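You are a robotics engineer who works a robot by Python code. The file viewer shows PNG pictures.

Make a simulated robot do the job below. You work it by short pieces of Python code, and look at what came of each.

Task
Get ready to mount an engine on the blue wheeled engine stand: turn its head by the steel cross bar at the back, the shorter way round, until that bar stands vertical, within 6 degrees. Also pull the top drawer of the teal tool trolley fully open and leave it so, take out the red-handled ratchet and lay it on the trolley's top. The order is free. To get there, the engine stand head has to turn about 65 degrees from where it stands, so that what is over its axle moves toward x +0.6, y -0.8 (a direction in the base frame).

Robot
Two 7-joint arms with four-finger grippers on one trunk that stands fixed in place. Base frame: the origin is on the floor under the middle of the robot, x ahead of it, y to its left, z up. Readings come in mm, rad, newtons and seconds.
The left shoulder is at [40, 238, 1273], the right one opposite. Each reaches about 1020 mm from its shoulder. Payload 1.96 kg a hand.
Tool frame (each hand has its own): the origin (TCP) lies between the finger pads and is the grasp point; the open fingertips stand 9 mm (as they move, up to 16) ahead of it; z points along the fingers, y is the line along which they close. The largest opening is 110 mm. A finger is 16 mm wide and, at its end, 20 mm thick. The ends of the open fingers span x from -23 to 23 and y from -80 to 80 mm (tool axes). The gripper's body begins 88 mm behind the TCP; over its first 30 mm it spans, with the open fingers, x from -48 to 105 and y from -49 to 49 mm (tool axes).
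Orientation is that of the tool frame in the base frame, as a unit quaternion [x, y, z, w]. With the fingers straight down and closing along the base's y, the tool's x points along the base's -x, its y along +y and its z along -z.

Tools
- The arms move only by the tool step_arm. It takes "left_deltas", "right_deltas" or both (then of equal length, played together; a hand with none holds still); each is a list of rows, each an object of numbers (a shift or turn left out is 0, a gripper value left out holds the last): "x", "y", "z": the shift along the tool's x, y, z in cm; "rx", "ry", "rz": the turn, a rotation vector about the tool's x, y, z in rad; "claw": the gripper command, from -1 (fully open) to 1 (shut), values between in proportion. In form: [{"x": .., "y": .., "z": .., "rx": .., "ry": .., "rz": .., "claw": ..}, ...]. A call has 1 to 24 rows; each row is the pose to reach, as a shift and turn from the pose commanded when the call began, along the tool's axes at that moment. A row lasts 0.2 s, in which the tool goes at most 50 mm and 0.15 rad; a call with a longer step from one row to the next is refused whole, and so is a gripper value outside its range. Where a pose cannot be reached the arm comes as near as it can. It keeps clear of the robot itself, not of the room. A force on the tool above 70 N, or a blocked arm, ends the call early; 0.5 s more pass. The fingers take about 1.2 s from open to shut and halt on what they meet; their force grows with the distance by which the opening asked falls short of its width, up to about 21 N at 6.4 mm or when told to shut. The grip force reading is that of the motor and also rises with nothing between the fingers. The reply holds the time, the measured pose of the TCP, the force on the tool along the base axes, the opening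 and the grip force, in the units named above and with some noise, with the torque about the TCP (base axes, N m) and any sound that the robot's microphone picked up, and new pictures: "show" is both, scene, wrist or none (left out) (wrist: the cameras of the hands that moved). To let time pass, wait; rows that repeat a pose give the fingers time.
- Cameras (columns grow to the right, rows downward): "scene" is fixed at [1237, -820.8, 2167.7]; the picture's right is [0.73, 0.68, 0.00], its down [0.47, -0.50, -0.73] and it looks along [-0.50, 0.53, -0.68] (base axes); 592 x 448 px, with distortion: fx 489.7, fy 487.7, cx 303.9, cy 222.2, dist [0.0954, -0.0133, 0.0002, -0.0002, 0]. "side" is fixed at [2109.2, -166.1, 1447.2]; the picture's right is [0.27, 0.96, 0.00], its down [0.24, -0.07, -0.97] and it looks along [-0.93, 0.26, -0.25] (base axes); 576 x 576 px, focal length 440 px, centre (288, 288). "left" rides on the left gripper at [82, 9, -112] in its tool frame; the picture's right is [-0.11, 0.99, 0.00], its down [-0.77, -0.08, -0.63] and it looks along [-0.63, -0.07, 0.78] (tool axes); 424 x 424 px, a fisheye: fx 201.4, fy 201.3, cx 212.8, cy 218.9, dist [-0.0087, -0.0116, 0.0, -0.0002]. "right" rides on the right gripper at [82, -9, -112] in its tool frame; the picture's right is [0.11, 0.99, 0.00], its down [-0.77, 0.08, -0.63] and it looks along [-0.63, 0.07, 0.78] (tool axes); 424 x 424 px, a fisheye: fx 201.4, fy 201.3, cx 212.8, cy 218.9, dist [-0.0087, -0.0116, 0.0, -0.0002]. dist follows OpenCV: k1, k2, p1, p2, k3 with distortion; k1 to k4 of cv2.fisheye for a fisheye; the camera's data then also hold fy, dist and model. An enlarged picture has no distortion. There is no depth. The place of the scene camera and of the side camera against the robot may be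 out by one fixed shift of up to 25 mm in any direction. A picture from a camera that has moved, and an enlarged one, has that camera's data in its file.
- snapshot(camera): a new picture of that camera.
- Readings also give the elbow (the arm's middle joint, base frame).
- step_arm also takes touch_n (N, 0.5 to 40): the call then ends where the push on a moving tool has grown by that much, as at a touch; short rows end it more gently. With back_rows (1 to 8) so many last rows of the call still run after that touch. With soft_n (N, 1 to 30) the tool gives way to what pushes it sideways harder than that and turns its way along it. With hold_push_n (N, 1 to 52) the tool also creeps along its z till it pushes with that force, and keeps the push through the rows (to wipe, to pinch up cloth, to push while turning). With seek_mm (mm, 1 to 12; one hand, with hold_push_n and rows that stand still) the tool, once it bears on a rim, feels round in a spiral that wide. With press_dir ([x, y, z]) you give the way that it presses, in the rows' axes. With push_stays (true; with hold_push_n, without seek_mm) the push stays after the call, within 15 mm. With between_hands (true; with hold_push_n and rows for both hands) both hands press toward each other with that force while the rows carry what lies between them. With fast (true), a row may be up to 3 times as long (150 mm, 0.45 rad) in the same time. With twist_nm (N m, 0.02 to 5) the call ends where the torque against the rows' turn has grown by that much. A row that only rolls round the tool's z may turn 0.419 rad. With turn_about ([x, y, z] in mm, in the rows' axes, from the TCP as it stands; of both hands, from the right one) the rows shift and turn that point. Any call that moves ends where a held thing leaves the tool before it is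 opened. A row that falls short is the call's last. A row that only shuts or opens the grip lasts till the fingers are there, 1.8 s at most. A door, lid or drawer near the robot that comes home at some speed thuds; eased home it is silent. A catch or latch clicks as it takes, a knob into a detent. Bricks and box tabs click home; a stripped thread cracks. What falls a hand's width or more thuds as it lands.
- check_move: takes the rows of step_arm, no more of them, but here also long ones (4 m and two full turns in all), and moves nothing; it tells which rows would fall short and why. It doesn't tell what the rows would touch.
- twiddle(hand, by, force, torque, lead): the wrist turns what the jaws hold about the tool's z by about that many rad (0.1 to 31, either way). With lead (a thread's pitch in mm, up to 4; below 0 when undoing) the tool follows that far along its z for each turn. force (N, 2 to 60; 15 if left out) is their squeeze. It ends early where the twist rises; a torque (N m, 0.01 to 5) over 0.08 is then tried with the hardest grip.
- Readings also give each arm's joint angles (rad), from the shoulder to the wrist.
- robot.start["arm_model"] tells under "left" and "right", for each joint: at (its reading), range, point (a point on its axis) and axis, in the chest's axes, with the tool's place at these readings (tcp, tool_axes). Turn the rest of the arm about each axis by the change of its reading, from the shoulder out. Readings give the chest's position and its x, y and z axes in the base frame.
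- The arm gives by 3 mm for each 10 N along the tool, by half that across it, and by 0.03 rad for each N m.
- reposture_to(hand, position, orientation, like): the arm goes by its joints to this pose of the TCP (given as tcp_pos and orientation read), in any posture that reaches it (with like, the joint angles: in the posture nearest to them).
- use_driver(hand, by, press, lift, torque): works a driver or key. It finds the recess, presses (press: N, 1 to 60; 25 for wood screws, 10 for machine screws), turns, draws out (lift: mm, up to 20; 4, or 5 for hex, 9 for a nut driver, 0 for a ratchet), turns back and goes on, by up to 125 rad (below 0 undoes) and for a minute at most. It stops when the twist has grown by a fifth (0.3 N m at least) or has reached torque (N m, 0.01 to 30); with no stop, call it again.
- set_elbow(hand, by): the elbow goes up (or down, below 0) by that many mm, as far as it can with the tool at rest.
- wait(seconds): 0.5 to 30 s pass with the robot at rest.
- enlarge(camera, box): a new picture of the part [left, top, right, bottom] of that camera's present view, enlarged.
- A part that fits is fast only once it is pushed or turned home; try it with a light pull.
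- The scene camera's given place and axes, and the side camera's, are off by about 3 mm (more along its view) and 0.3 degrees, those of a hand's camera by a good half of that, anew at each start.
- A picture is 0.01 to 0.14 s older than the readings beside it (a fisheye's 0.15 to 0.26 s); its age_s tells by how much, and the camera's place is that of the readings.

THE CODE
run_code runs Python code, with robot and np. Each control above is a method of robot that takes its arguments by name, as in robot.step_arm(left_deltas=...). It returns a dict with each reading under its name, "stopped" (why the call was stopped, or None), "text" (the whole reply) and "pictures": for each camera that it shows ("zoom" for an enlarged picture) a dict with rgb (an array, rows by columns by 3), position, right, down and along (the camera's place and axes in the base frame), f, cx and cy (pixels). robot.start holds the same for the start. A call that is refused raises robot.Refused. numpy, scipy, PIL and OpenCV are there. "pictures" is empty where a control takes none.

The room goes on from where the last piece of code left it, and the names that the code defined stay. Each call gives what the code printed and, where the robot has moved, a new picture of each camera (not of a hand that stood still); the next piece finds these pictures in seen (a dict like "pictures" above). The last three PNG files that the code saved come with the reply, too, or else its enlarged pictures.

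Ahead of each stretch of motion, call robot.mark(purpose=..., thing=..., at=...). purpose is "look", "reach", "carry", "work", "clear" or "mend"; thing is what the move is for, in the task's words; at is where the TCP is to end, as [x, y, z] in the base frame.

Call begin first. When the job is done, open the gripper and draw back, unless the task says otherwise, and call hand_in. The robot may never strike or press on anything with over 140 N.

Request:
begin()

```text
The code runs in /workdir/runs/start0.
t: 0.0
left_tcp_pos: [399.0, 201.1, 1255.6]
left_orientation: [-0.042, 0.999, -0.001, 0.001]
left_contact_force: [0.9, -0.1, -0.6]
left_wrist_torque: [0.0, 0.01, 0.0]
left_finger_gap: 110.0
left_grasp_force: 0.1
left_joint angles: [1.796, 0.766, -1.18, 2.224, -2.009, 2.414, -2.409]
left_elbow: [370.7, 522.4, 1361.8]
right_tcp_pos: [506.5, -146.2, 1201.6]
right_orientation: [-0.04, 0.999, 0.001, 0.0]
right_contact_force: [-0.1, 0.8, 0.1]
right_wrist_torque: [0.0, 0.01, 0.0]
right_finger_gap: 110.3
right_grasp_force: 0.1
right_joint angles: [1.972, 0.625, -1.681, 1.955, -1.836, 1.906, -2.524]
right_elbow: [389.4, -473.4, 1418.8]
chest position: [-0.4, -0.3, 1273.5]
chest axes: [[1.0, 0.0, 0.0], [0.0, 1.0, 0.0], [0.0, 0.0, 1.0]]
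at 0 s; pictures: scene, right, left, side
```

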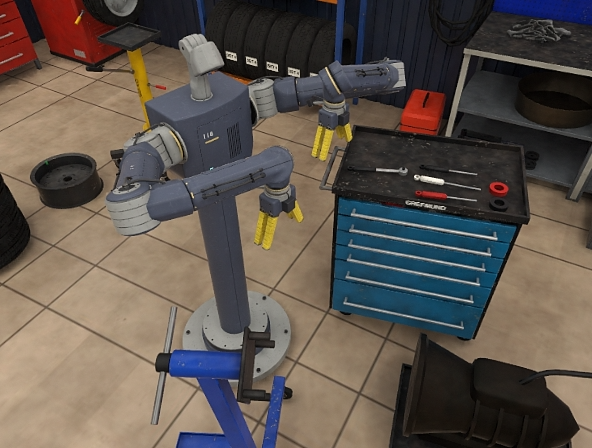

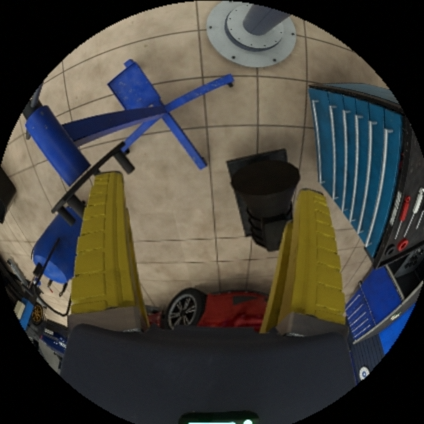

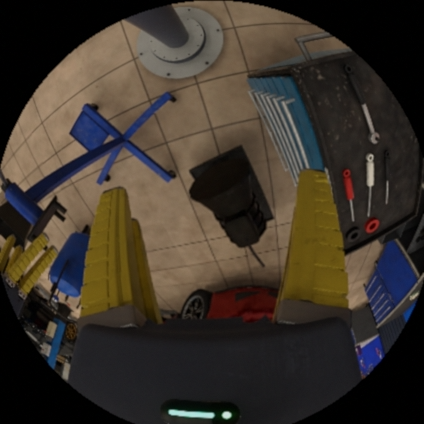

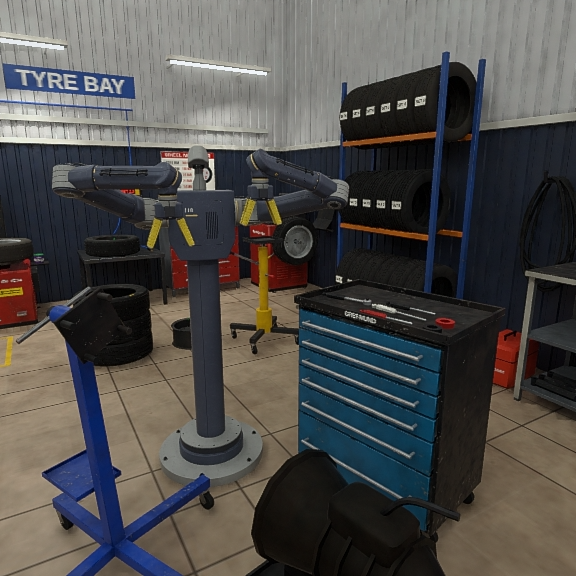

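```python
import numpy as np, cv2, json
from PIL import Image
print(robot.start.keys())
for k,v in robot.start['pictures'].items():
    print(k, {a:(b if a!='rgb' else b.shape) for a,b in v.items()})
print(json.dumps(robot.start['arm_model'], default=lambda o: np.array(o).tolist()))
Z={}
def zoom(name,cam,box):
    r=robot.enlarge(camera=cam,box=box)
    p=r['pictures']['zoom']; Z[name]=p
    Image.fromarray(p['rgb']).save(name+'.png')
    print(name,{a:(b if a!='rgb' else b.shape) for a,b in p.items()})
    return p
zoom('sc_stand','scene',[130,290,290,448])
zoom('si_stand','side',[0,260,140,400])
zoom('sc_trol','scene',[315,115,540,340])
```

```text
dict_keys(['stopped', 'text', 't', 'left_tcp_pos', 'left_orientation', 'left_contact_force', 'left_wrist_torque', 'left_finger_gap', 'left_grasp_force', 'left_joint angles', 'left_elbow', 'right_tcp_pos', 'right_orientation', 'right_contact_force', 'right_wrist_torque', 'right_finger_gap', 'right_grasp_force', 'right_joint angles', 'right_elbow', 'chest position', 'chest axes', 'pictures', 'arm_model'])
scene {'position': array([1237. , -820.8, 2167.7]), 'right': array([0.7294, 0.684 , 0.    ]), 'down': array([ 0.4672, -0.4982, -0.7305]), 'along': array([-0.4997,  0.5328, -0.683 ]), 'f': 489.7, 'cx': 303.9, 'cy': 222.2, 'fy': 487.7, 'dist': array([ 0.0954, -0.0133,  0.0002, -0.0002,  0.    ]), 'model': 'radial', 'age_s': 0.045, 'rgb': (448, 592, 3)}
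right {'position': array([ 427.4, -161.6, 1312. ]), 'right': array([-1.859e-01,  9.826e-01,  5.000e-04]), 'down': array([0.7632, 0.144 , 0.6299]), 'along': array([ 0.6189,  0.1175, -0.7767]), 'f': 201.4, 'cx': 212.8, 'cy': 218.9, 'fy': 201.3, 'dist': array([-0.0087, -0.0116,  0.    , -0.0002]), 'model': 'fisheye', 'age_s': 0.249, 'rgb': (424, 424, 3)}
left {'position': array([ 314.6,  204. , 1367.1]), 'right': array([ 2.230e-02,  9.997e-01, -1.000e-04]), 'down': array([ 0.7766, -0.0172,  0.6297]), 'along': array([ 0.6297, -0.0142, -0.7767]), 'f': 201.4, 'cx': 212.8, 'cy': 218.9, 'fy': 201.3, 'dist': array([-0.0087, -0.0116,  0.    , -0.0002]), 'model': 'fisheye', 'age_s': 0.18, 'rgb': (424, 424, 3)}
side {'position': array([2109.2, -166.1, 1447.2]), 'right': array([0.2677, 0.9635, 0.    ]), 'down': array([ 0.2363, -0.0657, -0.9695]), 'along': array([-0.9341,  0.2595, -0.2452]), 'f': 440.4, 'cx': 288.0, 'cy': 288.0, 'age_s': 0.036, 'rgb': (576, 576, 3)}
{"left": {"at": [1.79507, 0.76585, -1.17984, 2.22407, -2.00957, 2.41414, -2.4089], "range": [[-1.15192, 2.96706], [-0.40143, 2.56563], [-2.56563, 2.56563], [0.03491, 2.51327], [-2.86234, 2.86234], [-2.86234, 2.86234], [-3.00197, 3.00197]], "point": [[40.0, 161.1, 0.0], [40.0, 238.3, 0.0], [133.3, 330.3, 21.3], [368.8, 523.0, 88.0], [398.4, 423.3, 136.7], [398.8, 201.3, 209.3], [398.7, 201.3, 154.3]], "axis": [[0.0, -1.0, 0.0], [-0.2225, 0.0, 0.9749], [-0.7027, -0.6931, -0.1604], [0.4632, -0.2747, -0.8426], [-0.0018, 0.9505, -0.3108], [0.5235, 0.6904, 0.4993], [0.0005, 0.0009, 1.0]], "slides": [false, false, false, false, false, false, false], "tcp": [398.6, 201.1, -18.6], "tool_axes": [[-0.9965, -0.0838, 0.0006], [-0.0838, 0.9965, -0.0009], [-0.0005, -0.0009, -1.0]]}, "right": {"at": [1.9724, 0.625, -1.68075, 1.95547, -1.83556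, 1.90677, -2.52357], "range": [[-1.15192, 2.96706], [-0.40143, 2.56563], [-2.56563, 2.56563], [0.03491, 2.51327], [-2.86234, 2.86234], [-2.86234, 2.86234], [-3.00197, 3.00197]], "point": [[40.0, -161.1, 0.0], [40.0, -238.3, 0.0], [139.1, -316.0, 42.1], [389.4, -470.6, 144.5], [447.6, -372.2, 155.5], [507.4, -146.5, 155.1], [507.4, -146.4, 100.1]], "axis": [[0.0, -1.0, 0.0], [0.3909, 0.0, -0.9204], [0.7464, -0.5851, 0.317], [-0.3294, 0.089, 0.94], [0.2559, 0.9667, -0.0018], [-0.5569, 0.6639, -0.4992], [-0.0003, 0.0013, -1.0]], "slides": [false, false, false, false, false, false, false], "tcp": [507.3, -146.2, -72.7], "tool_axes": [[-0.9968, -0.0802, 0.0002], [-0.0802, 0.9968, 0.0013], [-0.0003, 0.0013, -1.0]]}}
sc_stand {'position': array([1237. , -820.8, 2167.7]), 'right': array([0.7294, 0.684 , 0.    ]), 'down': array([ 0.4672, -0.4982, -0.7305]), 'along': array([-0.4997,  0.5328, -0.683 ]), 'f': 1421.0, 'cx': 564.6, 'cy': -195.1, 'age_s': 0.045, 'rgb': (450, 592, 3)}
si_stand {'position': array([2109.2, -166.1, 1447.2]), 'right': array([0.2677, 0.9635, 0.    ]), 'down': array([ 0.2363, -0.0657, -0.9695]), 'along': array([-0.9341,  0.2595, -0.2452]), 'f': 1811.8, 'cx': 1184.9, 'cy': 115.2, 'age_s': 0.036, 'rgb': (576, 576, 3)}
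sc_trol {'position': array([1237. , -820.8, 2167.7]), 'right': array([0.7294, 0.684 , 0.    ]), 'down': array([ 0.4672, -0.4982, -0.7305]), 'along': array([-0.4997,  0.5328, -0.683 ]), 'f': 981.4, 'cx': 53.0, 'cy': 214.7, 'age_s': 0.045, 'rgb': (450, 592, 3)}
at 0 s; pictures: sc_stand.png, si_stand.png, sc_trol.png
```

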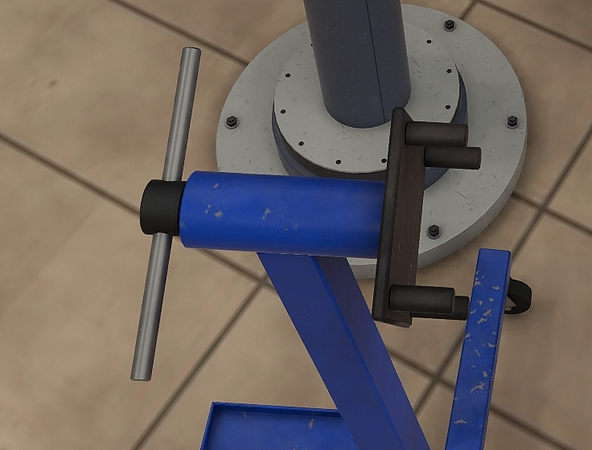

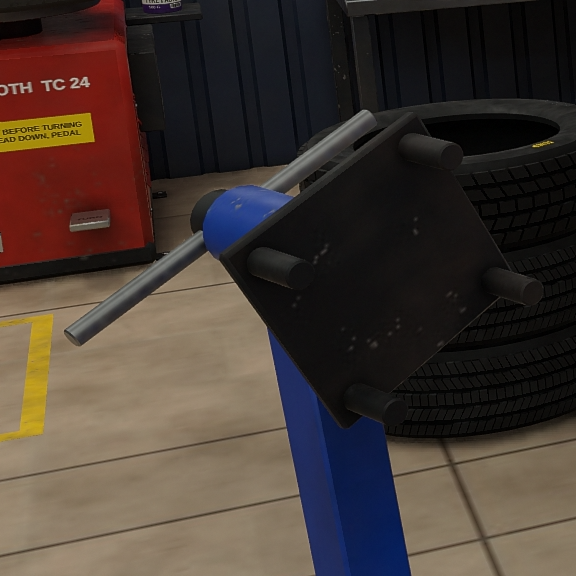

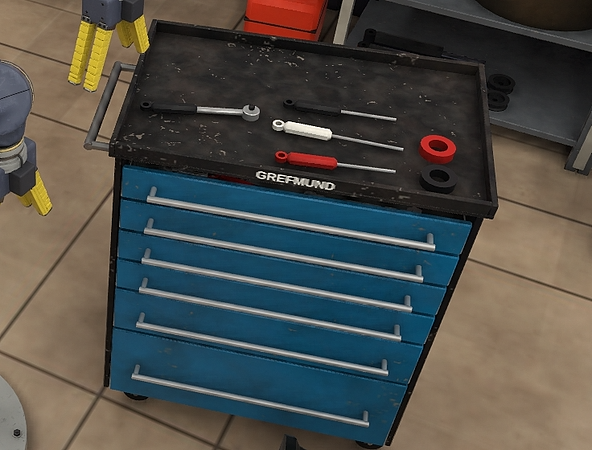

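```python
from scipy.spatial.transform import Rotation as Rot
np.set_printoptions(precision=3,suppress=True,linewidth=160)
def ray(p,uv):
    u,v=uv
    if 'dist' in p:
        K=np.array([[p['f'],0,p['cx']],[0,p.get('fy',p['f']),p['cy']],[0,0,1]])
        pt=np.array([[[u,v]]],float)
        if p['model']=='fisheye':
            xd=(u-p['cx'])/p['f']; yd=(v-p['cy'])/p['fy']; td=np.hypot(xd,yd); th=td; k=p['dist']
            for _ in range(30):
                th=td/(1+k[0]*th**2+k[1]*th**4+k[2]*th**6+k[3]*th**8)
            d=np.sin(th)*(xd*p['right']+yd*p['down'])/max(td,1e-9)+np.cos(th)*p['along']
            return np.array(p['position'],float),d/np.linalg.norm(d)
        x,y=cv2.undistortPoints(pt,K,np.array(p['dist']))[0,0]
    else:
        x=(u-p['cx'])/p['f']; y=(v-p['cy'])/p['f']
    d=x*p['right']+y*p['down']+p['along']
    return np.array(p['position'],float),d/np.linalg.norm(d)
def proj(p,X):
    d=np.array(X,float)-p['position']; c=np.array([d@p['right'],d@p['down'],d@p['along']])
    if 'dist' in p:
        k=p['dist']
        if p['model']=='fisheye':
            r=np.hypot(c[0],c[1]); th=np.arctan2(r,c[2]); td=th*(1+k[0]*th**2+k[1]*th**4+k[2]*th**6+k[3]*th**8)
            return np.array([p['cx']+p['f']*td*c[0]/r,p['cy']+p['fy']*td*c[1]/r])
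        K=np.array([[p['f'],0,p['cx']],[0,p['fy'],p['cy']],[0,0,1]])
        return cv2.projectPoints(c[None],np.zeros(3),np.zeros(3),K,np.array(k))[0][0,0]
    return np.array([p['cx']+p['f']*c[0]/c[2],p['cy']+p['f']*c[1]/c[2]])
def tri(*obs):
    A=np.zeros((3,3));b=np.zeros(3);rs=[ray(p,uv) for p,uv in obs]
    for o,d in rs:
        M=np.eye(3)-np.outer(d,d);A+=M;b+=M@o
    X=np.linalg.solve(A,b)
    return X,[round(float(np.linalg.norm(np.cross(X-o,d))),1) for o,d in rs]
def onz(p,uv,z):
    o,d=ray(p,uv);return o+d*(z-o[2])/d[2]
e1=tri((Z['sc_stand'],(191,50)),(Z['si_stand'],(369,118)))
e2=tri((Z['sc_stand'],(141,378)),(Z['si_stand'],(73,337)))
print(e1,e2)
d=e1[0]-e2[0];print(np.linalg.norm(d),d/np.linalg.norm(d),(e1[0]+e2[0])/2)
for a,b in [((466,135),(451,157)),((480,158),(532,292)),((453,300),(301,276)),((468,308),(395,412))]:
    print(tri((Z['sc_stand'],a),(Z['si_stand'],b)))
zoom('si_trol','side',[285,270,515,500])
zoom('sc_trolL','scene',[325,170,425,245])
zoom('sc_trolR','scene',[435,180,535,255])
```

```text
(array([ 389.352, -450.484, 1044.918]), [0.3, 0.3]) (array([ 562.738, -657.563,  920.993]), [0.0, 0.0])
297.15645065565394 [-0.583  0.697  0.417] [ 476.045 -554.024  982.955]
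(array([ 672.203, -348.76 , 1076.865]), [0.7, 0.7])
(array([ 636.225, -303.111,  950.784]), [0.7, 0.7])
(array([ 753.586, -446.557, 1017.294]), [0.6, 0.6])
(array([ 717.052, -401.32 ,  891.727]), [0.5, 0.5])
si_trol {'position': array([2109.2, -166.1, 1447.2]), 'right': array([0.268, 0.964, 0.   ]), 'down': array([ 0.236, -0.066, -0.97 ]), 'along': array([-0.934,  0.26 , -0.245]), 'f': 1102.8, 'cx': 7.5, 'cy': 45.1, 'age_s': 0.036, 'rgb': (576, 576, 3)}
sc_trolL {'position': array([1237. , -820.8, 2167.7]), 'right': array([0.729, 0.684, 0.   ]), 'down': array([ 0.467, -0.498, -0.731]), 'along': array([-0.5  ,  0.533, -0.683]), 'f': 2918.7, 'cx': -125.9, 'cy': 313.0, 'age_s': 0.045, 'rgb': (450, 592, 3)}
sc_trolR {'position': array([1237. , -820.8, 2167.7]), 'right': array([0.729, 0.684, 0.   ]), 'down': array([ 0.467, -0.498, -0.731]), 'along': array([-0.5  ,  0.533, -0.683]), 'f': 2950.6, 'cx': -779.2, 'cy': 253.3, 'age_s': 0.045, 'rgb': (450, 592, 3)}
at 0 s; pictures: si_trol.png, sc_trolL.png, sc_trolR.png
```

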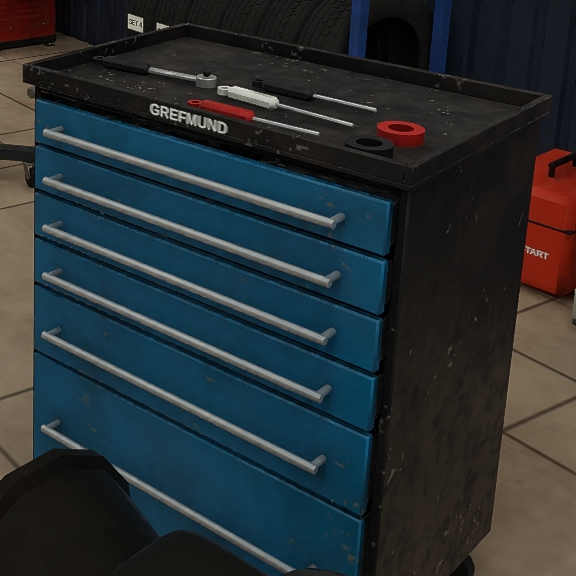

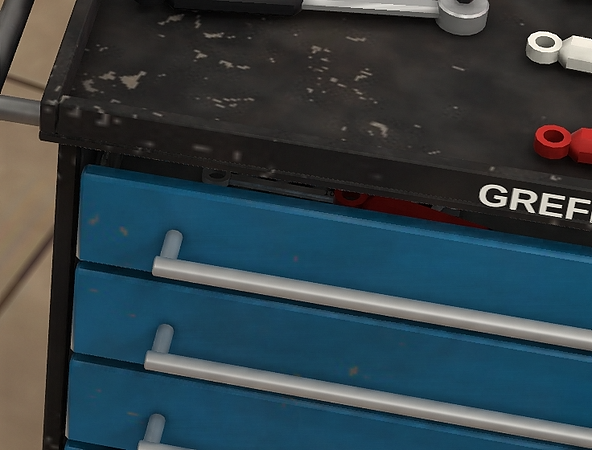

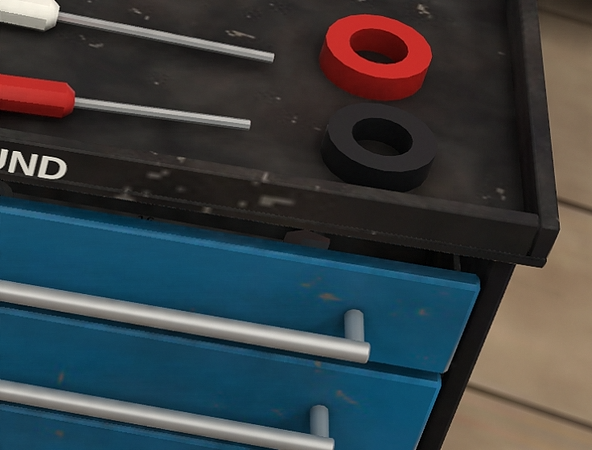

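```python
zoom('si_trolL','side',[285,280,381,376])
zoom('si_trolR','side',[400,295,496,391])
zoom('le_trol','left',[230,20,424,260])
```

```text
si_trolL {'position': array([2109.2, -166.1, 1447.2]), 'right': array([0.268, 0.964, 0.   ]), 'down': array([ 0.236, -0.066, -0.97 ]), 'along': array([-0.934,  0.26 , -0.245]), 'f': 2642.2, 'cx': 18.0, 'cy': 48.0, 'age_s': 0.036, 'rgb': (576, 576, 3)}
si_trolR {'position': array([2109.2, -166.1, 1447.2]), 'right': array([0.268, 0.964, 0.   ]), 'down': array([ 0.236, -0.066, -0.97 ]), 'along': array([-0.934,  0.26 , -0.245]), 'f': 2642.2, 'cx': -672.0, 'cy': -42.0, 'age_s': 0.036, 'rgb': (576, 576, 3)}
le_trol {'position': array([ 314.6,  204. , 1367.1]), 'right': array([ 0.022,  1.   , -0.   ]), 'down': array([ 0.777, -0.017,  0.63 ]), 'along': array([ 0.63 , -0.014, -0.777]), 'f': 168.3, 'cx': 62.9, 'cy': 360.8, 'age_s': 0.18, 'rgb': (424, 424, 3)}
at 0 s; pictures: si_trolL.png, si_trolR.png, le_trol.png
```

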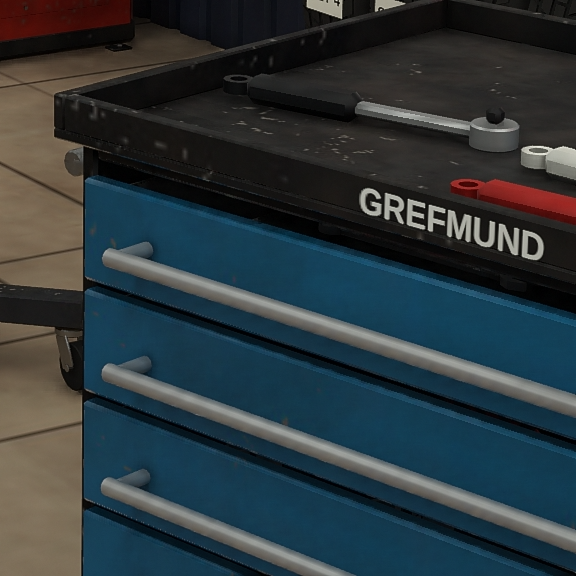

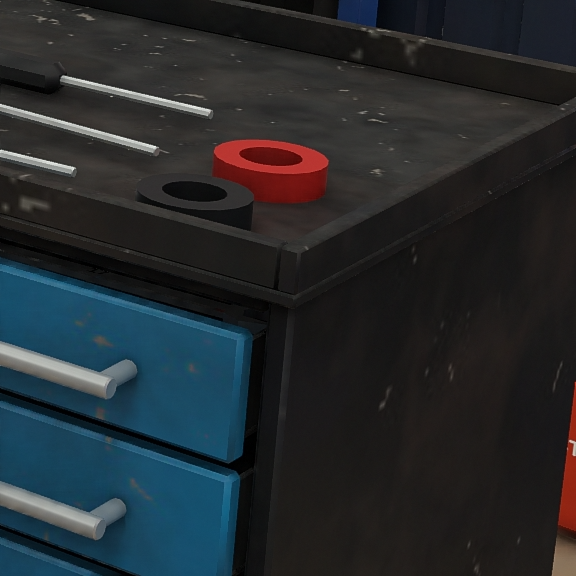

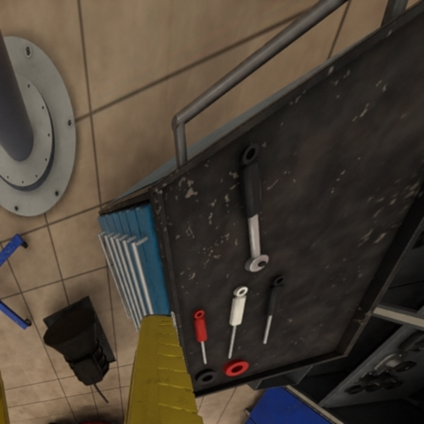

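```python
L,R_,sL,sR=Z['sc_trolL'],Z['sc_trolR'],Z['si_trolL'],Z['si_trolR']
P={}
P['h1L']=tri((L,(155,267)),(sL,(106,257)))
P['h2L']=tri((L,(147,361)),(sL,(105,372)))
P['h1R']=tri((R_,(368,353)),(sR,(110,388)))
P['h2R']=tri((R_,(332,447)),(sR,(99,529)))
P['postL']=tri((L,(174,237)),(sL,(147,249)))
P['postR']=tri((R_,(354,316)),(sR,(130,369)))
P['dTL']=tri((L,(82,170)),(sL,(85,180)))
P['dTR']=tri((R_,(477,280)),(sR,(244,337)))
P['dBL']=tri((L,(77,258)),(sL,(85,277)))
P['dBR']=tri((R_,(445,372)),(sR,(232,461)))
P['topFL']=tri((L,(42,98)),(sL,(55,95)))
P['topFR']=tri((R_,(559,228)),(sR,(299,254)))
P['redtape']=tri((R_,(378,45)),(sR,(271,155)))
P['blktape']=tri((R_,(381,135)),(sR,(195,189)))
P['redring']=tri((L,(553,135)),(sL,(466,184)))
P['whring']=tri((L,(544,41)),(sL,(536,150)))
P['redtip']=tri((R_,(250,124)),(sR,(75,172)))
P['whtip']=tri((R_,(274,57)),(sR,(157,151)))
P['topBL']=tri((Z['sc_trol'],(153,20)),(Z['si_trol'],(187,23)))
P['topBR']=tri((Z['sc_trol'],(485,63)),(Z['si_trol'],(552,95)))
P['blkring']=tri((Z['sc_trol'],(147,104)),(sL,(237,79)))
P['blkhead']=tri((Z['sc_trol'],(251,109)),(sL,(495,123)))
P['blktip']=tri((Z['sc_trol'],(396,119)),(sR,(211,114)))
P['blkring2']=tri((Z['sc_trol'],(290,102)),(Z['si_trol'],(258,81)))
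for k,v in P.items():print(k,v)
le=Z['le_trol']
for k,uv in [('redtape',(237,368)),('blktape',(205,376)),('redring',(199,314)),('whring',(241,291)),('redtip',(205,364)),('whtip',(231,358)),('blkring',(250,153)),('h1L',(135,238))]:
    print(k,proj(le,P[k][0]),uv,onz(le,uv,P[k][0][2])-P[k][0])
zoom('le_a','left',[325,130,405,250])
zoom('ri_a','right',[0,70,140,230])
zoom('ri_b','right',[340,120,424,270])
```

```text
h1L (array([367.251, 385.443, 829.742]), [1.6, 1.6])
h2L (array([367.623, 385.339, 740.862]), [1.6, 1.6])
h1R (array([858.944, 652.982, 831.341]), [1.8, 1.8])
h2R (array([858.27 , 653.733, 742.057]), [2.3, 2.3])
postL (array([356.476, 419.945, 828.869]), [1.1, 1.1])
postR (array([835.737, 680.215, 830.144]), [1.3, 1.3])
dTL (array([292.36 , 393.118, 866.571]), [3.1, 3.1])
dTR (array([888.777, 718.912, 868.331]), [2.9, 2.9])
dBL (array([294.95 , 391.664, 789.536]), [1.5, 1.5])
dBR (array([893.068, 714.298, 792.85 ]), [1.5, 1.5])
topFL (array([267.942, 376.144, 927.152]), [2.5, 2.5])
topFR (array([920.707, 725.996, 929.241]), [2.4, 2.4])
redtape (array([751.078, 825.103, 923.029]), [1.5, 1.5])
blktape (array([796.287, 741.189, 923.407]), [1.3, 1.3])
redring (array([536.713, 588.062, 919.371]), [2.2, 2.2])
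whring (array([474.691, 670.676, 919.22 ]), [2.1, 2.1])
redtip (array([725.861, 703.095, 914.833]), [1.7, 1.7])
whtip (array([703.433, 775.495, 915.162]), [1.9, 1.9])
topBL (array([ 40.843, 798.661, 925.457]), [0.2, 0.2])
topBR (array([ 693.971, 1146.3  ,  932.626]), [3.5, 3.5])
blkring (array([236.876, 533.398, 920.92 ]), [3.0, 3.0])
blkhead (array([406.234, 671.428, 920.301]), [2.0, 2.0])
blktip (array([643.02 , 855.157, 915.074]), [2.4, 2.4])
blkring2 (array([452.213, 747.686, 919.552]), [3.0, 3.0])
redtape [236.642 374.203] (237, 368) [-30.232 -17.521   0.   ]
blktape [206.889 383.259] (205, 376) [-38.762 -26.685   0.   ]
redring [198.662 320.293] (199, 314) [-19.02   -8.237   0.   ]
whring [241.899 297.702] (241, 291) [-17.173 -13.239   0.   ]
redtip [204.693 368.057] (205, 364) [-19.026  -8.548  -0.   ]
whtip [228.991 362.963] (231, 358) [-21.983  -6.284   0.   ]
blkring [251.127 161.442] (250, 153) [-9.651 -8.346  0.   ]
h1L [131.512 247.857] (135, 238) [-21.09    4.003   0.   ]
le_a {'position': array([ 314.6,  204. , 1367.1]), 'right': array([ 0.022,  1.   , -0.   ]), 'down': array([ 0.777, -0.017,  0.63 ]), 'along': array([ 0.63 , -0.014, -0.777]), 'f': 397.4, 'cx': -251.1, 'cy': 319.9, 'age_s': 0.18, 'rgb': (424, 424, 3)}
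ri_a {'position': array([ 427.4, -161.6, 1312. ]), 'right': array([-0.186,  0.983,  0.001]), 'down': array([0.763, 0.144, 0.63 ]), 'along': array([ 0.619,  0.117, -0.777]), 'f': 189.0, 'cx': 405.0, 'cy': 405.0, 'age_s': 0.249, 'rgb': (424, 424, 3)}
ri_b {'position': array([ 427.4, -161.6, 1312. ]), 'right': array([-0.186,  0.983,  0.001]), 'down': array([0.763, 0.144, 0.63 ]), 'along': array([ 0.619,  0.117, -0.777]), 'f': 161.9, 'cx': 76.8, 'cy': 346.9, 'age_s': 0.249, 'rgb': (424, 424, 3)}
at 0 s; pictures: le_a.png, ri_a.png, ri_b.png
```

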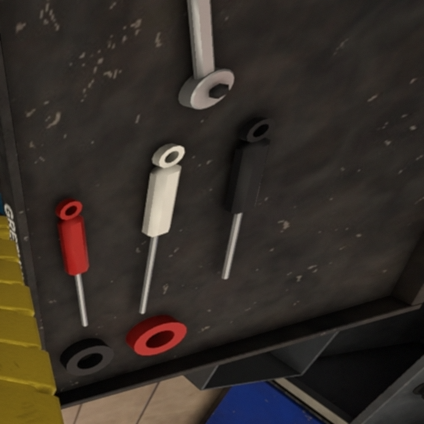

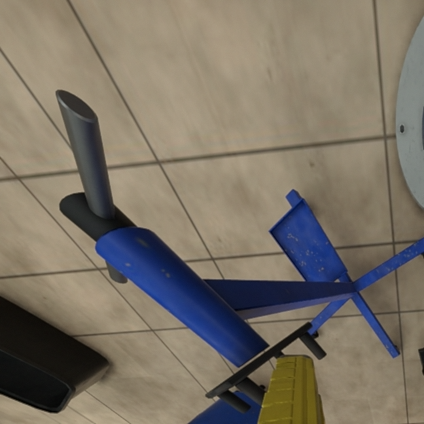

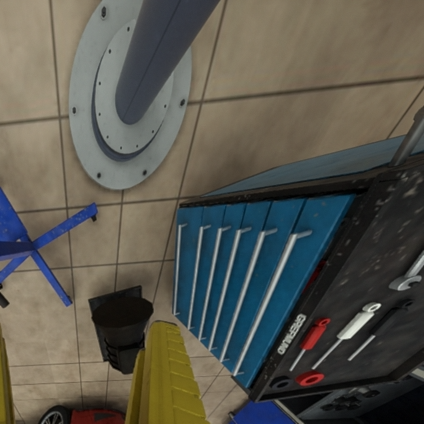

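```python
zoom('sc_fing','scene',[240,110,370,260])
zoom('si_fingR','side',[125,175,221,271])
zoom('si_fingL','side',[212,160,308,256])
for n in ['sc_fing','si_fingR','si_fingL']:
    print(n,proj(Z[n],robot.start['right_tcp_pos']),proj(Z[n],robot.start['left_tcp_pos']))
```

```text
sc_fing {'position': array([1237. , -820.8, 2167.7]), 'right': array([0.729, 0.684, 0.   ]), 'down': array([ 0.467, -0.498, -0.731]), 'along': array([-0.5  ,  0.533, -0.683]), 'f': 1469.8, 'cx': 292.5, 'cy': 336.4, 'age_s': 0.045, 'rgb': (450, 592, 3)}
si_fingR {'position': array([2109.2, -166.1, 1447.2]), 'right': array([0.268, 0.964, 0.   ]), 'down': array([ 0.236, -0.066, -0.97 ]), 'along': array([-0.934,  0.26 , -0.245]), 'f': 2642.2, 'cx': 978.0, 'cy': 678.0, 'age_s': 0.036, 'rgb': (576, 576, 3)}
si_fingL {'position': array([2109.2, -166.1, 1447.2]), 'right': array([0.268, 0.964, 0.   ]), 'down': array([ 0.236, -0.066, -0.97 ]), 'along': array([-0.934,  0.26 , -0.245]), 'f': 2642.2, 'cx': 456.0, 'cy': 768.0, 'age_s': 0.036, 'rgb': (576, 576, 3)}
sc_fing [216.69  366.512] [373.805 119.258]
si_fingR [284.893 438.013] [820.019 309.729]
si_fingL [-237.107  528.013] [298.019 399.729]
at 0 s; pictures: sc_fing.png, si_fingR.png, si_fingL.png
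```

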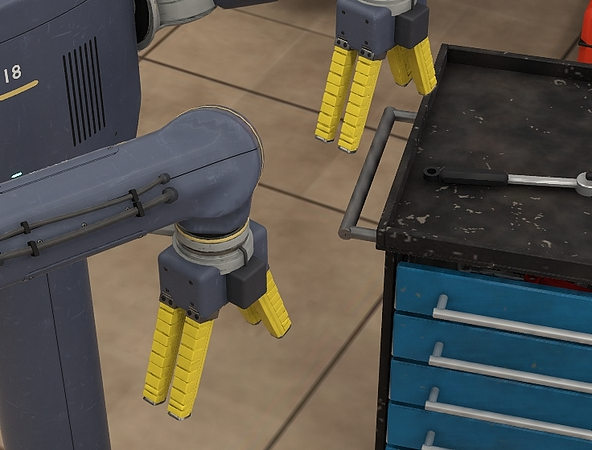

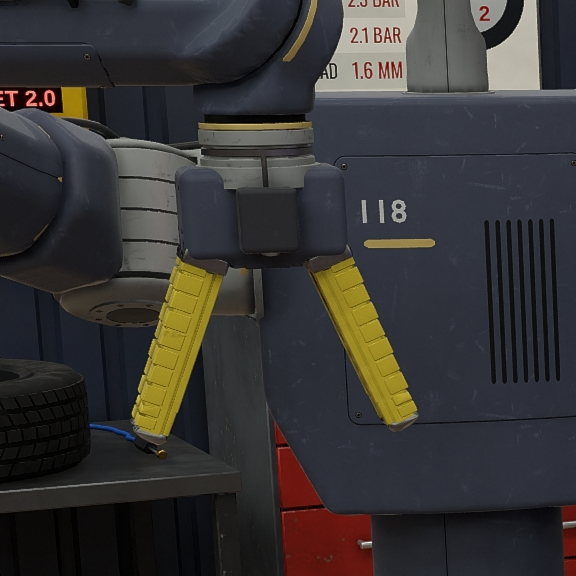

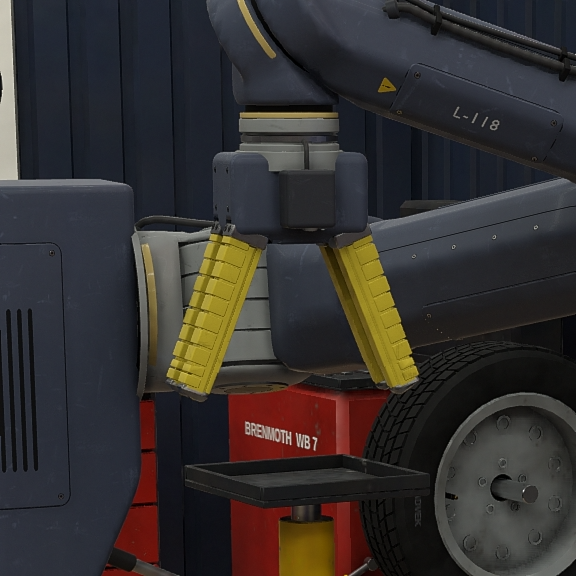

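```python
from scipy.optimize import least_squares
def pose(r,h):
    return np.array(r[h+'_tcp_pos'],float),Rot.from_quat(r[h+'_orientation']).as_matrix()
OBS={ # point: [(picture, uv, sigma)]
'h1L':[('sc_trolL',(155,267)),('si_trolL',(106,257)),('ri_b',(294,236))],
'h2L':[('sc_trolL',(147,361)),('si_trolL',(105,372)),('ri_b',(262,232))],
'h1R':[('sc_trolR',(368,353)),('si_trolR',(110,388)),('ri_b',(234,376))],
'h2R':[('sc_trolR',(332,447)),('si_trolR',(99,529))],
'postL':[('sc_trolL',(174,237)),('si_trolL',(147,249))],
'postR':[('sc_trolR',(354,316)),('si_trolR',(130,369))],
'dTL':[('sc_trolL',(82,170)),('si_trolL',(85,180))],
'dTR':[('sc_trolR',(477,280)),('si_trolR',(244,337))],
'dBL':[('sc_trolL',(77,258)),('si_trolL',(85,277))],
'dBR':[('sc_trolR',(445,372)),('si_trolR',(232,461))],
'topFL':[('sc_trolL',(42,98)),('si_trolL',(55,95))],
'topFR':[('sc_trolR',(559,228)),('si_trolR',(299,254))],
'topBL':[('sc_trol',(153,20)),('si_trol',(187,23))],
'topBR':[('sc_trol',(485,63)),('si_trol',(552,95))],
'redtape':[('sc_trolR',(378,45)),('si_trolR',(271,155)),('le_a',(160,339))],
'blktape':[('sc_trolR',(381,135)),('si_trolR',(195,189)),('le_a',(90,360))],
'redring':[('sc_trolL',(553,135)),('si_trolL',(466,184)),('le_a',(70.5,210.5)),('ri_b',(323,322))],
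'whring':[('sc_trolL',(544,41)),('si_trolL',(536,150)),('le_a',(171,156.5)),('ri_b',(373,308))],
'redtip':[('sc_trolR',(250,124)),('si_trolR',(75,172)),('le_a',(85,325))],
'whtip':[('sc_trolR',(274,57)),('si_trolR',(157,151)),('le_a',(143,313))],
'blkring':[('sc_trol',(147,104)),('si_trolL',(237,79)),('le_trol',(250,153))],
'blkhead':[('sc_trol',(251,110)),('si_trolL',(495,123)),('le_a',(212,89))],
'blktip':[('sc_trol',(396,119)),('si_trolR',(211,114)),('le_a',(225,278))],
'blkring2':[('sc_trol',(290,102)),('si_trol',(258,81)),('le_a',(260,130))],
'e1':[('sc_stand',(191,50)),('si_stand',(369,118)),('ri_a',(76,106))],
'e2':[('sc_stand',(141,378)),('si_stand',(73,337)),('ri_a',(118,277))],
'peg1':[('sc_stand',(466,135)),('si_stand',(451,157))],
'peg2':[('sc_stand',(480,158)),('si_stand',(532,292))],
'peg3':[('sc_stand',(453,300)),('si_stand',(301,276))],
'peg4':[('sc_stand',(468,308)),('si_stand',(395,412))],
}
pr,Rr=pose(robot.start,'right');pl,Rl=pose(robot.start,'left')
KN=[(pr+Rr[:,2]*5,'sc_fing',(217.3,368.3)),(pr+Rr[:,2]*5,'si_fingR',(275.5,431)),(pl+Rl[:,2]*5,'sc_fing',(375.8,116.3)),(pl+Rl[:,2]*5,'si_fingL',(292.5,388.5))]
CI={'sc':0,'si':1,'le':2,'ri':3}
def corr(p,c,x):
    i=CI[c];q=dict(p);e=x[3+6*i:9+6*i]
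    A=np.array([p['right'],p['down'],p['along']]).T
    q['position']=p['position']+A@e[:3]+(x[:3] if i<2 else 0)
    B=A@Rot.from_rotvec(e[3:]*1e-3).as_matrix()
    q['right'],q['down'],q['along']=B.T
    return q
def bundle():
    names=list(OBS)
    x0=np.concatenate([np.zeros(27)]+[tri(*[(Z[a],b) for a,b in OBS[n]])[0] for n in names])
    def f(x):
        r=list(x[:3]/14)
        for i in range(4):
            s=1 if i<2 else .6
            r+=list(x[3+6*i:6+6*i]/(np.array([2.5,2.5,5])*s))+list(x[6+6*i:9+6*i]/(4*s))
        C={k:corr(Z[k],k[:2],x) for k in Z}
        X={n:x[27+3*j:30+3*j] for j,n in enumerate(names)}
        for n in names:
            for a,b in OBS[n]: r+=list((proj(C[a],X[n])-b)/(2 if a[0]=='s' else 1))
        for Y,a,b in KN: r+=list((proj(C[a],Y)-b)/3)
        for a,b in [('h1L','h1R'),('h2L','h2R'),('dTL','dTR'),('topFL','topFR'),('redring','whring')]: r.append((X[a][2]-X[b][2])/1)
        return np.array(r)
    s=least_squares(f,x0,loss='soft_l1')
    return s.x[:27],{n:s.x[27+3*j:30+3*j] for j,n in enumerate(names)},s
XC,Q,s=bundle()
print(XC[:3],XC[3:].reshape(4,6),s.cost,np.abs(s.fun).max())
for k in Q:print(k,Q[k])
```

```text
[ -5.712   7.423 -10.756] [[-0.232 -0.177  2.216 -2.447 -2.434  0.356]
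 [ 0.099  0.132 -1.225 -0.775 -1.485  1.753]
 [ 0.152  0.727  1.315 -0.365 -0.999  1.335]
 [ 0.487 -0.133 -2.484  0.428  2.765 -0.376]] 10.811474113310293 1.1519974083070383
h1L [359.745 389.198 815.878]
h2L [359.215 389.13  726.039]
h1R [850.351 658.455 815.887]
h2R [849.442 659.177 726.04 ]
postL [348.208 423.901 814.229]
postR [826.864 685.897 814.324]
dTL [284.501 396.958 852.397]
dTR [880.068 724.599 852.419]
dBL [286.738 395.415 774.968]
dBR [884.147 720.164 776.768]
topFL [260.267 379.907 913.27 ]
topFR [911.902 732.057 913.345]
topBL [ 32.113 802.95  909.985]
topBR [ 684.873 1151.954  915.663]
redtape [742.042 831.009 906.977]
blktape [786.962 747.361 906.928]
redring [528.028 593.004 903.835]
whring [466.204 675.244 903.807]
redtip [717.098 708.584 899.296]
whtip [694.438 781.456 899.683]
blkring [226.522 537.258 904.65 ]
blkhead [399.817 673.83  904.647]
blktip [635.124 859.849 899.541]
blkring2 [440.678 754.689 902.717]
e1 [ 384.321 -447.024 1034.562]
e2 [ 555.57  -654.073  909.499]
peg1 [ 665.552 -344.709 1065.37 ]
peg2 [ 629.339 -299.313  938.894]
peg3 [ 746.964 -442.604 1006.017]
peg4 [ 710.213 -397.613  880.029]
at 0 s; pictures: none, as the robot has not moved
```

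```python
AM=robot.start['arm_model'];CH=np.array(robot.start['chest position'])
def fk(h,q,allp=False):
    m=AM[h];R=np.eye(3);t=np.zeros(3);pts=[]
    for i in range(7):
        p=np.array(m['point'][i]);a=np.array(m['axis'][i]);a=a/np.linalg.norm(a)
        pts.append(R@p+t+CH)
        Ri=Rot.from_rotvec(a*(q[i]-m['at'][i])).as_matrix()
        t=R@(p-Ri@p)+t;R=R@Ri
    P_=R@np.array(m['tcp'])+t+CH;T=R@np.array(m['tool_axes']).T
    return (P_,T,np.array(pts)) if allp else (P_,T)
def ik(h,p,R,q0):
    rg=np.array(AM[h]['range'])
    def f(q):
        a,b=fk(h,q)
        return np.concatenate([a-p,300*Rot.from_matrix(b@R.T).as_rotvec(),1.0*(q-q0)])
    s=least_squares(f,np.clip(q0,rg[:,0]+.031,rg[:,1]-.031),bounds=(rg[:,0]+.03,rg[:,1]-.03))
    return s.x,np.linalg.norm(s.fun[:6])
def unit(v):v=np.array(v,float);return v/np.linalg.norm(v)
def frame(z,y):
    z=unit(z);y=unit(np.array(y)-z*(np.array(y)@z));return np.array([np.cross(y,z),y,z]).T
CMD={h:pose(robot.start,h) for h in('left','right')}
def rows_from(base,poses,claws=None):
    p0,R0=base;out=[]
    for i,(p,R) in enumerate(poses):
        d=R0.T@(np.array(p)-p0)/10;rv=Rot.from_matrix(R0.T@R).as_rotvec()
        r=dict(x=float(d[0]),y=float(d[1]),z=float(d[2]),rx=float(rv[0]),ry=float(rv[1]),rz=float(rv[2]))
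        if claws is not None and claws[i] is not None:r['claw']=float(claws[i])
        out.append(r)
    return out
UP=np.array([0,0,1.])
bc=(Q['e1']+Q['e2'])/2;bd=unit(Q['e1']-Q['e2']);ax=unit(np.cross(bd,UP));bt=np.cross(ax,bd)
ang=np.arccos(bd[2]);print(bc,bd,ax,bt,np.degrees(ang))
print('plate normal',unit(np.cross(Q['peg1']-Q['peg4'],Q['peg2']-Q['peg3'])), unit(np.mean([Q['peg%d'%i] for i in(1,2,3,4)],0)-bc))
q0=np.array(robot.start['right_joint angles'])
from scipy.spatial.transform import Slerp
def lerp(A,B,s):
    return A[0]+(B[0]-A[0])*s, A[1]@Rot.from_rotvec(Rot.from_matrix(A[1].T@B[1]).as_rotvec()*s).as_matrix()
for phi in (0,30,45,60,90,-45):
  for sg in (1,-1):
    f_=np.radians(phi);G=frame(-bd*np.cos(f_)+ax*np.sin(f_),sg*bt);g=bc+bd*115
    pre=(g-G[:,2]*70,G)
    path=[lerp(CMD['right'],pre,s) for s in np.linspace(.125,1,8)]+[(g,G)]
    for a in np.linspace(0,ang,5)[1:]:
        M=Rot.from_rotvec(ax*a).as_matrix();path.append((bc+M@(g-bc),M@G))
    q=q0;er=[];qs=[]
    for p,R in path:
        q,e=ik('right',p,R,q);er.append(e);qs.append(q)
    print(phi,sg,'turn',round(np.degrees(Rot.from_matrix(G@Rr.T).magnitude())),'err',np.round(er),qs[8],qs[-1])
    print('   ',robot.check_move(right_deltas=rows_from(CMD['right'],path))['text'][:400])
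```

```text
[ 469.945 -550.548  972.03 ] [-0.578  0.699  0.422] [ 0.771  0.637 -0.   ] [ 0.269 -0.325  0.907] 65.04032077157048
plate normal [-0.772 -0.636 -0.005] [0.772 0.635 0.002]
0 1 turn 151 err [  0.   0.  20.  63.  97. 114. 120. 117. 129.  61.   0.   0.   0.] [ 2.087  0.701 -2.536  2.483 -2.832  2.201  0.403] [ 2.349  1.337 -2.391  1.845 -1.979  1.776 -0.811]
    right hand would fall short: row 3, 4, 5, 6, 7, 8, 9, 10, 11 (row 3: joint 4 at its end (1 is at the shoulder); short by 11.0 mm and 0.07 rad; another posture of the arm reaches the last pose)
0 -1 turn 73 err [  0.   0.   0.   0.  23.  53.  77. 117. 129.  65.  61. 108. 162.] [ 2.087  0.701 -2.536  2.483 -2.832  2.201 -2.738] [ 2.304  1.166 -2.536  2.2   -2.214  1.455 -2.972]
    right hand would fall short: row 5, 6, 7, 8, 9, 10, 11, 12, 13 (row 5: joint 4 at its end (1 is at the shoulder); short by 20.0 mm and 0.07 rad; another posture of the arm reaches the last pose)
30 1 turn 136 err [  0.   0.  12.  52.  82.  99. 101.  93.  66.  36.   0.   0.   0.] [ 2.601  2.536 -2.491  2.483 -2.832  1.097 -1.259] [ 2.685  1.702 -2.536  1.908 -1.856  1.509 -0.88 ]
    right hand would fall short: row 3, 4, 5, 6, 7, 8, 9, 10, 11 (row 3: joint 4 at its end (1 is at the shoulder); short by 5.0 mm and 0.035 rad; another posture of the arm reaches the last pose)
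30 -1 turn 85 err [  0.   0.   0.  43.  87. 123. 161. 217. 193. 126.  89. 112. 147.] [ 2.283  1.188 -2.536  2.483 -2.832  1.542 -2.972] [ 2.36   1.478 -2.536  2.213 -2.293  1.052 -2.972]
    right hand would fall short: row 4, 5, 6, 7, 8, 9, 10, 11, 12, 13 (row 4: joint 4 at its end (1 is at the shoulder); short by 36.0 mm and 0.14 rad; another posture of the arm reaches the last pose)
45 1 turn 129 err [ 0.  0.  1. 32. 52. 58. 51. 37. 11.  0.  0.  0.  0.] [ 2.549  2.536 -2.536  2.483 -2.767  0.899 -1.215] [ 2.88   1.968 -2.533  1.904 -1.898  1.567 -1.016]
    right hand would fall short: row 4, 5, 6, 7, 8, 9, 10 (row 4: joint 4 at its end (1 is at the shoulder); short by 39.0 mm and 0.227 rad; another posture of the arm reaches the last pose)
45 -1 turn 94 err [  0.   0.  14.  63. 104. 131. 180. 243. 144.  59.   0.   0.   0.] [ 0.927  1.936 -1.386  2.343 -2.832  0.265 -2.972] [-0.268  2.235 -0.61   1.904 -2.388 -0.632 -2.005]
    right hand would fall short: row 3, 4, 5, 6, 7, 8, 9, 10, 11, 12, 13 (row 3: joint 4 at its end (1 is at the shoulder); short by 7.0 mm and 0.035 rad; another posture of the arm reaches the last pose)
60 1 turn 123 err [ 0.  0.  0.  7. 16. 11.  0.  0.  6.  0.  0.  0.  0.] [ 2.173  2.203 -2.536  2.353 -2.832  0.232 -0.585] [ 2.138  1.839 -2.176  1.878 -1.176  0.902 -1.192]
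    right hand would fall short: row 5, 6 (row 5: joint 4 at its end (1 is at the shoulder); short by 42.0 mm and 0.227 rad; another posture of the arm reaches the last pose)
60 -1 turn 104 err [  0.   0.  28.  75. 103. 130.  95. 111. 120.  40.   0.   0.   0.] [ 1.46   1.942 -1.943  2.164 -2.832 -0.235 -2.972] [ 0.192  1.914 -0.795  1.878 -2.739 -0.614 -1.813]
    right hand would fall short: row 3, 4, 5, 6, 7, 8, 9, 10, 11, 12, 13 (row 3: joint 4 at its end (1 is at the shoulder); short by 20.0 mm and 0.087 rad; another posture of the arm reaches the last pose)
90 1 turn 114 err [0. 0. 0. 0. 0. 0. 0. 0. 0. 0. 0. 0. 0.] [ 2.56   2.401 -2.536  1.987 -1.046  0.947 -2.777] [ 2.71   2.19  -2.536  1.765 -0.961  1.023 -1.611]
    every row is in reach
90 -1 turn 126 err [ 0.  0. 41. 67. 48. 33. 35. 21. 44.  0.  0.  0.  0.] [ 2.083  1.966 -2.536  1.916 -2.832 -0.857 -2.972] [ 1.849  1.774 -2.295  1.765 -2.558 -0.883 -1.988]
    right hand would fall short: row 3, 4, 5, 6, 7, 8, 9, 10, 11, 12, 13 (row 3: joint 4 at its end (1 is at the shoulder); short by 37.0 mm and 0.192 rad; another posture of the arm reaches the last pose)
-45 1 turn 176 err [ 0.  0.  0.  8.  0.  0.  0.  0. 21.  0.  0.  0.  0.] [ 1.843  0.623 -2.536  2.146 -2.832  2.669  0.228] [ 2.102  0.881 -2.501  1.624 -2.242  2.349 -1.051]
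    right hand would fall short: row 9 (row 9: joint 3, 5 at its end (1 is at the shoulder); short by 19.0 mm and 0.0 rad; another posture of the arm reaches the last pose)
-45 -1 turn 73 err [  0.   0.   0.   0.   0.   0.   0.   0.  21.  29.  80. 146. 216.] [ 1.843  0.623 -2.536  2.145 -2.832  2.668 -2.914] [ 2.107  0.813 -2.536  2.14  -2.095  1.89  -2.972]
    right hand would fall short: row 9, 10, 11, 12, 13 (row 9: joint 3, 5 at its end (1 is at the shoulder); short by 14.0 mm and 0.017 rad; another posture of the arm reaches the last pose)
at 0 s; pictures: scene, side
```

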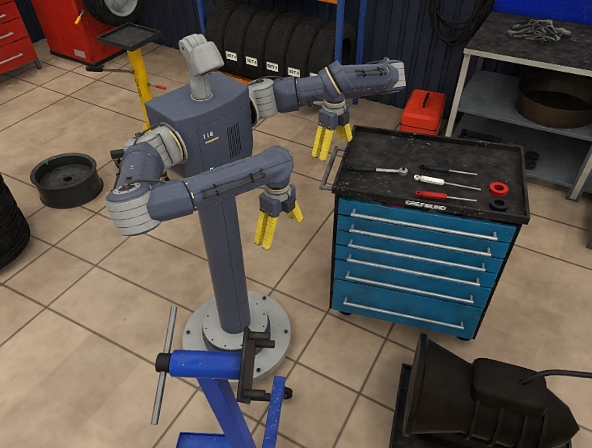

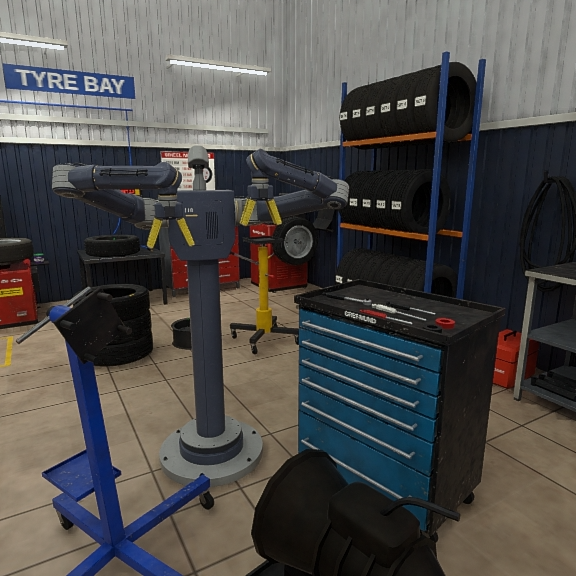

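```python
def ease(n,a=.25):
    t=np.linspace(0,1,1001);v=np.minimum(1,np.minimum(t/a,(1-t)/a)+.05);s=np.cumsum(v);s=(s-s[0])/(s[-1]-s[0])
    return np.interp(np.arange(1,n+1)/n,t,s)
def bez(pts,t):
    pts=[np.array(p,float) for p in pts]
    while len(pts)>1:pts=[a+(b-a)*t for a,b in zip(pts,pts[1:])]
    return pts[0]
def curve(A,ctrl,B,n,r0=0,r1=1,a=.25):
    pts=[A[0]]+list(ctrl)+[B[0]];T=np.linspace(0,1,301);C=np.array([bez(pts,t) for t in T])
    Ls=np.r_[0,np.cumsum(np.linalg.norm(np.diff(C,axis=0),axis=1))];Ls/=Ls[-1]
    return [(bez(pts,np.interp(s,Ls,T)),lerp(A,B,np.clip((s-r0)/(r1-r0),0,1))[1]) for s in ease(n,a)]
def steps(A,path):
    pp=[A]+path
    return max(np.linalg.norm(b[0]-a[0]) for a,b in zip(pp,pp[1:])),max(Rot.from_matrix(a[1].T@b[1]).magnitude() for a,b in zip(pp,pp[1:]))
def handpts(gap):
    o=[]
    for s in np.linspace(0,1,8):
        for sx in(-23,0,23):
            for sy in(-1,1):
                for th in(0,24):
                    o.append([sx,sy*((gap/2)*(1-s)+25*s+th),14-102*s])
    for z in(-88,-120,-150):
        for x in(-48,0,50,105):
            for y in(-49,0,49):o.append([x,y,z])
    return np.array(o)
def segd(X,a,b):
    d=b-a;t=np.clip((X-a)@d/(d@d),0,1);return np.linalg.norm(X-a-t[:,None]*d,axis=1).min()
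def claw_of(gap):return 1-2*gap/110
G=frame(ax,bt);g=bc+bd*112;pre=(g-ax*55,G)
path=curve(CMD['right'],[[470,-420,1230],g-ax*170+UP*30],pre,22,0,.9)
print(steps(CMD['right'],path))
q=q0
for p,R in path:
    q,e=ik('right',p,R,q);X=p+handpts(80)@R.T
    print(p.round(),round(e),q.round(2),fk('right',q,True)[2][3].round(),fk('right',q,True)[2][5].round(),round(segd(X,Q['e1'],Q['e2'])-9),round(segd(X,bc-20*ax,bc+220*ax)-36))
full=path+[(g,G)]
for a in np.linspace(0,ang,2)[1:]:
    M=Rot.from_rotvec(ax*a).as_matrix();full.append((bc+M@(g-bc),M@G))
print(robot.check_move(right_deltas=rows_from(CMD['right'],full))['text'])
```

```text
(np.float64(30.174054017925158), 0.1300911498117251)
[ 506. -150. 1202.] 0 [ 1.97  0.64 -1.67  1.96 -1.83  1.9  -2.52] [ 385. -478. 1416.] [ 505. -154. 1430.] 287 275
[ 504. -160. 1203.] 0 [ 1.96  0.68 -1.65  1.98 -1.83  1.88 -2.5 ] [ 377. -493. 1409.] [ 502. -172. 1430.] 278 269
[ 502. -175. 1204.] 0 [ 1.94  0.75 -1.63  2.01 -1.81  1.85 -2.48] [ 363. -516. 1398.] [ 497. -199. 1430.] 265 260
[ 498. -196. 1205.] 0 [ 1.92  0.84 -1.59  2.04 -1.8   1.8  -2.45] [ 342. -545. 1383.] [ 488. -236. 1429.] 247 249
[ 492. -221. 1204.] 0 [ 1.89  0.95 -1.55  2.08 -1.77  1.74 -2.42] [ 310. -579. 1363.] [ 475. -282. 1423.] 225 236
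[ 484. -250. 1203.] 0 [ 1.85  1.07 -1.51  2.12 -1.72  1.65 -2.39] [ 270. -612. 1341.] [ 458. -332. 1414.] 200 222
[ 475. -279. 1199.] 0 [ 1.8   1.2  -1.48  2.15 -1.66  1.55 -2.38] [ 225. -639. 1320.] [ 439. -381. 1400.] 175 207
[ 465. -307. 1194.] 0 [ 1.76  1.33 -1.46  2.17 -1.58  1.44 -2.38] [ 175. -660. 1303.] [ 417. -427. 1382.] 151 193
[ 454. -334. 1188.] 0 [ 1.72  1.45 -1.47  2.18 -1.49  1.31 -2.4 ] [ 124. -674. 1290.] [ 393. -469. 1361.] 127 178
[ 442. -360. 1180.] 0 [ 1.69  1.57 -1.5   2.18 -1.38  1.18 -2.45] [  74. -681. 1280.] [ 368. -509. 1336.] 105 164
[ 429. -386. 1170.] 0 [ 1.67  1.67 -1.56  2.18 -1.24  1.07 -2.52] [  27. -682. 1273.] [ 341. -545. 1308.] 81 150
[ 416. -411. 1159.] 0 [ 1.68  1.77 -1.64  2.17 -1.09  0.97 -2.63] [ -15. -679. 1265.] [ 314. -576. 1278.] 59 136
[ 402. -434. 1147.] 0 [ 1.72  1.86 -1.76  2.15 -0.94  0.91 -2.76] [ -52. -672. 1254.] [ 286. -604. 1245.] 40 123
[ 388. -457. 1132.] 0 [ 1.78  1.94 -1.89  2.12 -0.8   0.88 -2.88] [ -84. -663. 1236.] [ 258. -628. 1210.] 28 110
[ 374. -478. 1116.] 0 [ 1.89  2.02 -2.03  2.08 -0.72  0.9  -2.97] [-112. -650. 1208.] [ 231. -646. 1173.] 28 98
[ 360. -497. 1098.] 0 [ 2.07  2.13 -2.18  2.04 -0.75  0.95 -2.97] [-138. -627. 1155.] [ 205. -660. 1134.] 39 90
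[ 347. -514. 1076.] 0 [ 2.19  2.25 -2.26  2.   -0.77  1.01 -2.97] [-157. -599. 1106.] [ 180. -668. 1092.] 52 86
[ 340. -524. 1053.] 0 [ 2.28  2.34 -2.32  1.96 -0.8   1.04 -2.97] [-166. -572. 1066.] [ 165. -669. 1053.] 61 80
[ 344. -523. 1034.] 0 [ 2.35  2.38 -2.36  1.93 -0.87  1.08 -2.97] [-160. -562. 1044.] [ 168. -668. 1034.] 62 73
[ 353. -516. 1024.] 0 [ 2.38  2.38 -2.41  1.93 -0.88  1.06 -2.97] [-153. -561. 1037.] [ 177. -661. 1024.] 56 68
[ 360. -510. 1020.] 0 [ 2.4   2.37 -2.43  1.93 -0.88  1.04 -2.96] [-148. -562. 1034.] [ 184. -655. 1020.] 51 65
[ 363. -507. 1019.] 0 [ 2.4   2.37 -2.44  1.93 -0.88  1.02 -2.96] [-145. -562. 1033.] [ 187. -653. 1019.] 48 64
every row is in reach
at 0 s; pictures: scene, side
```

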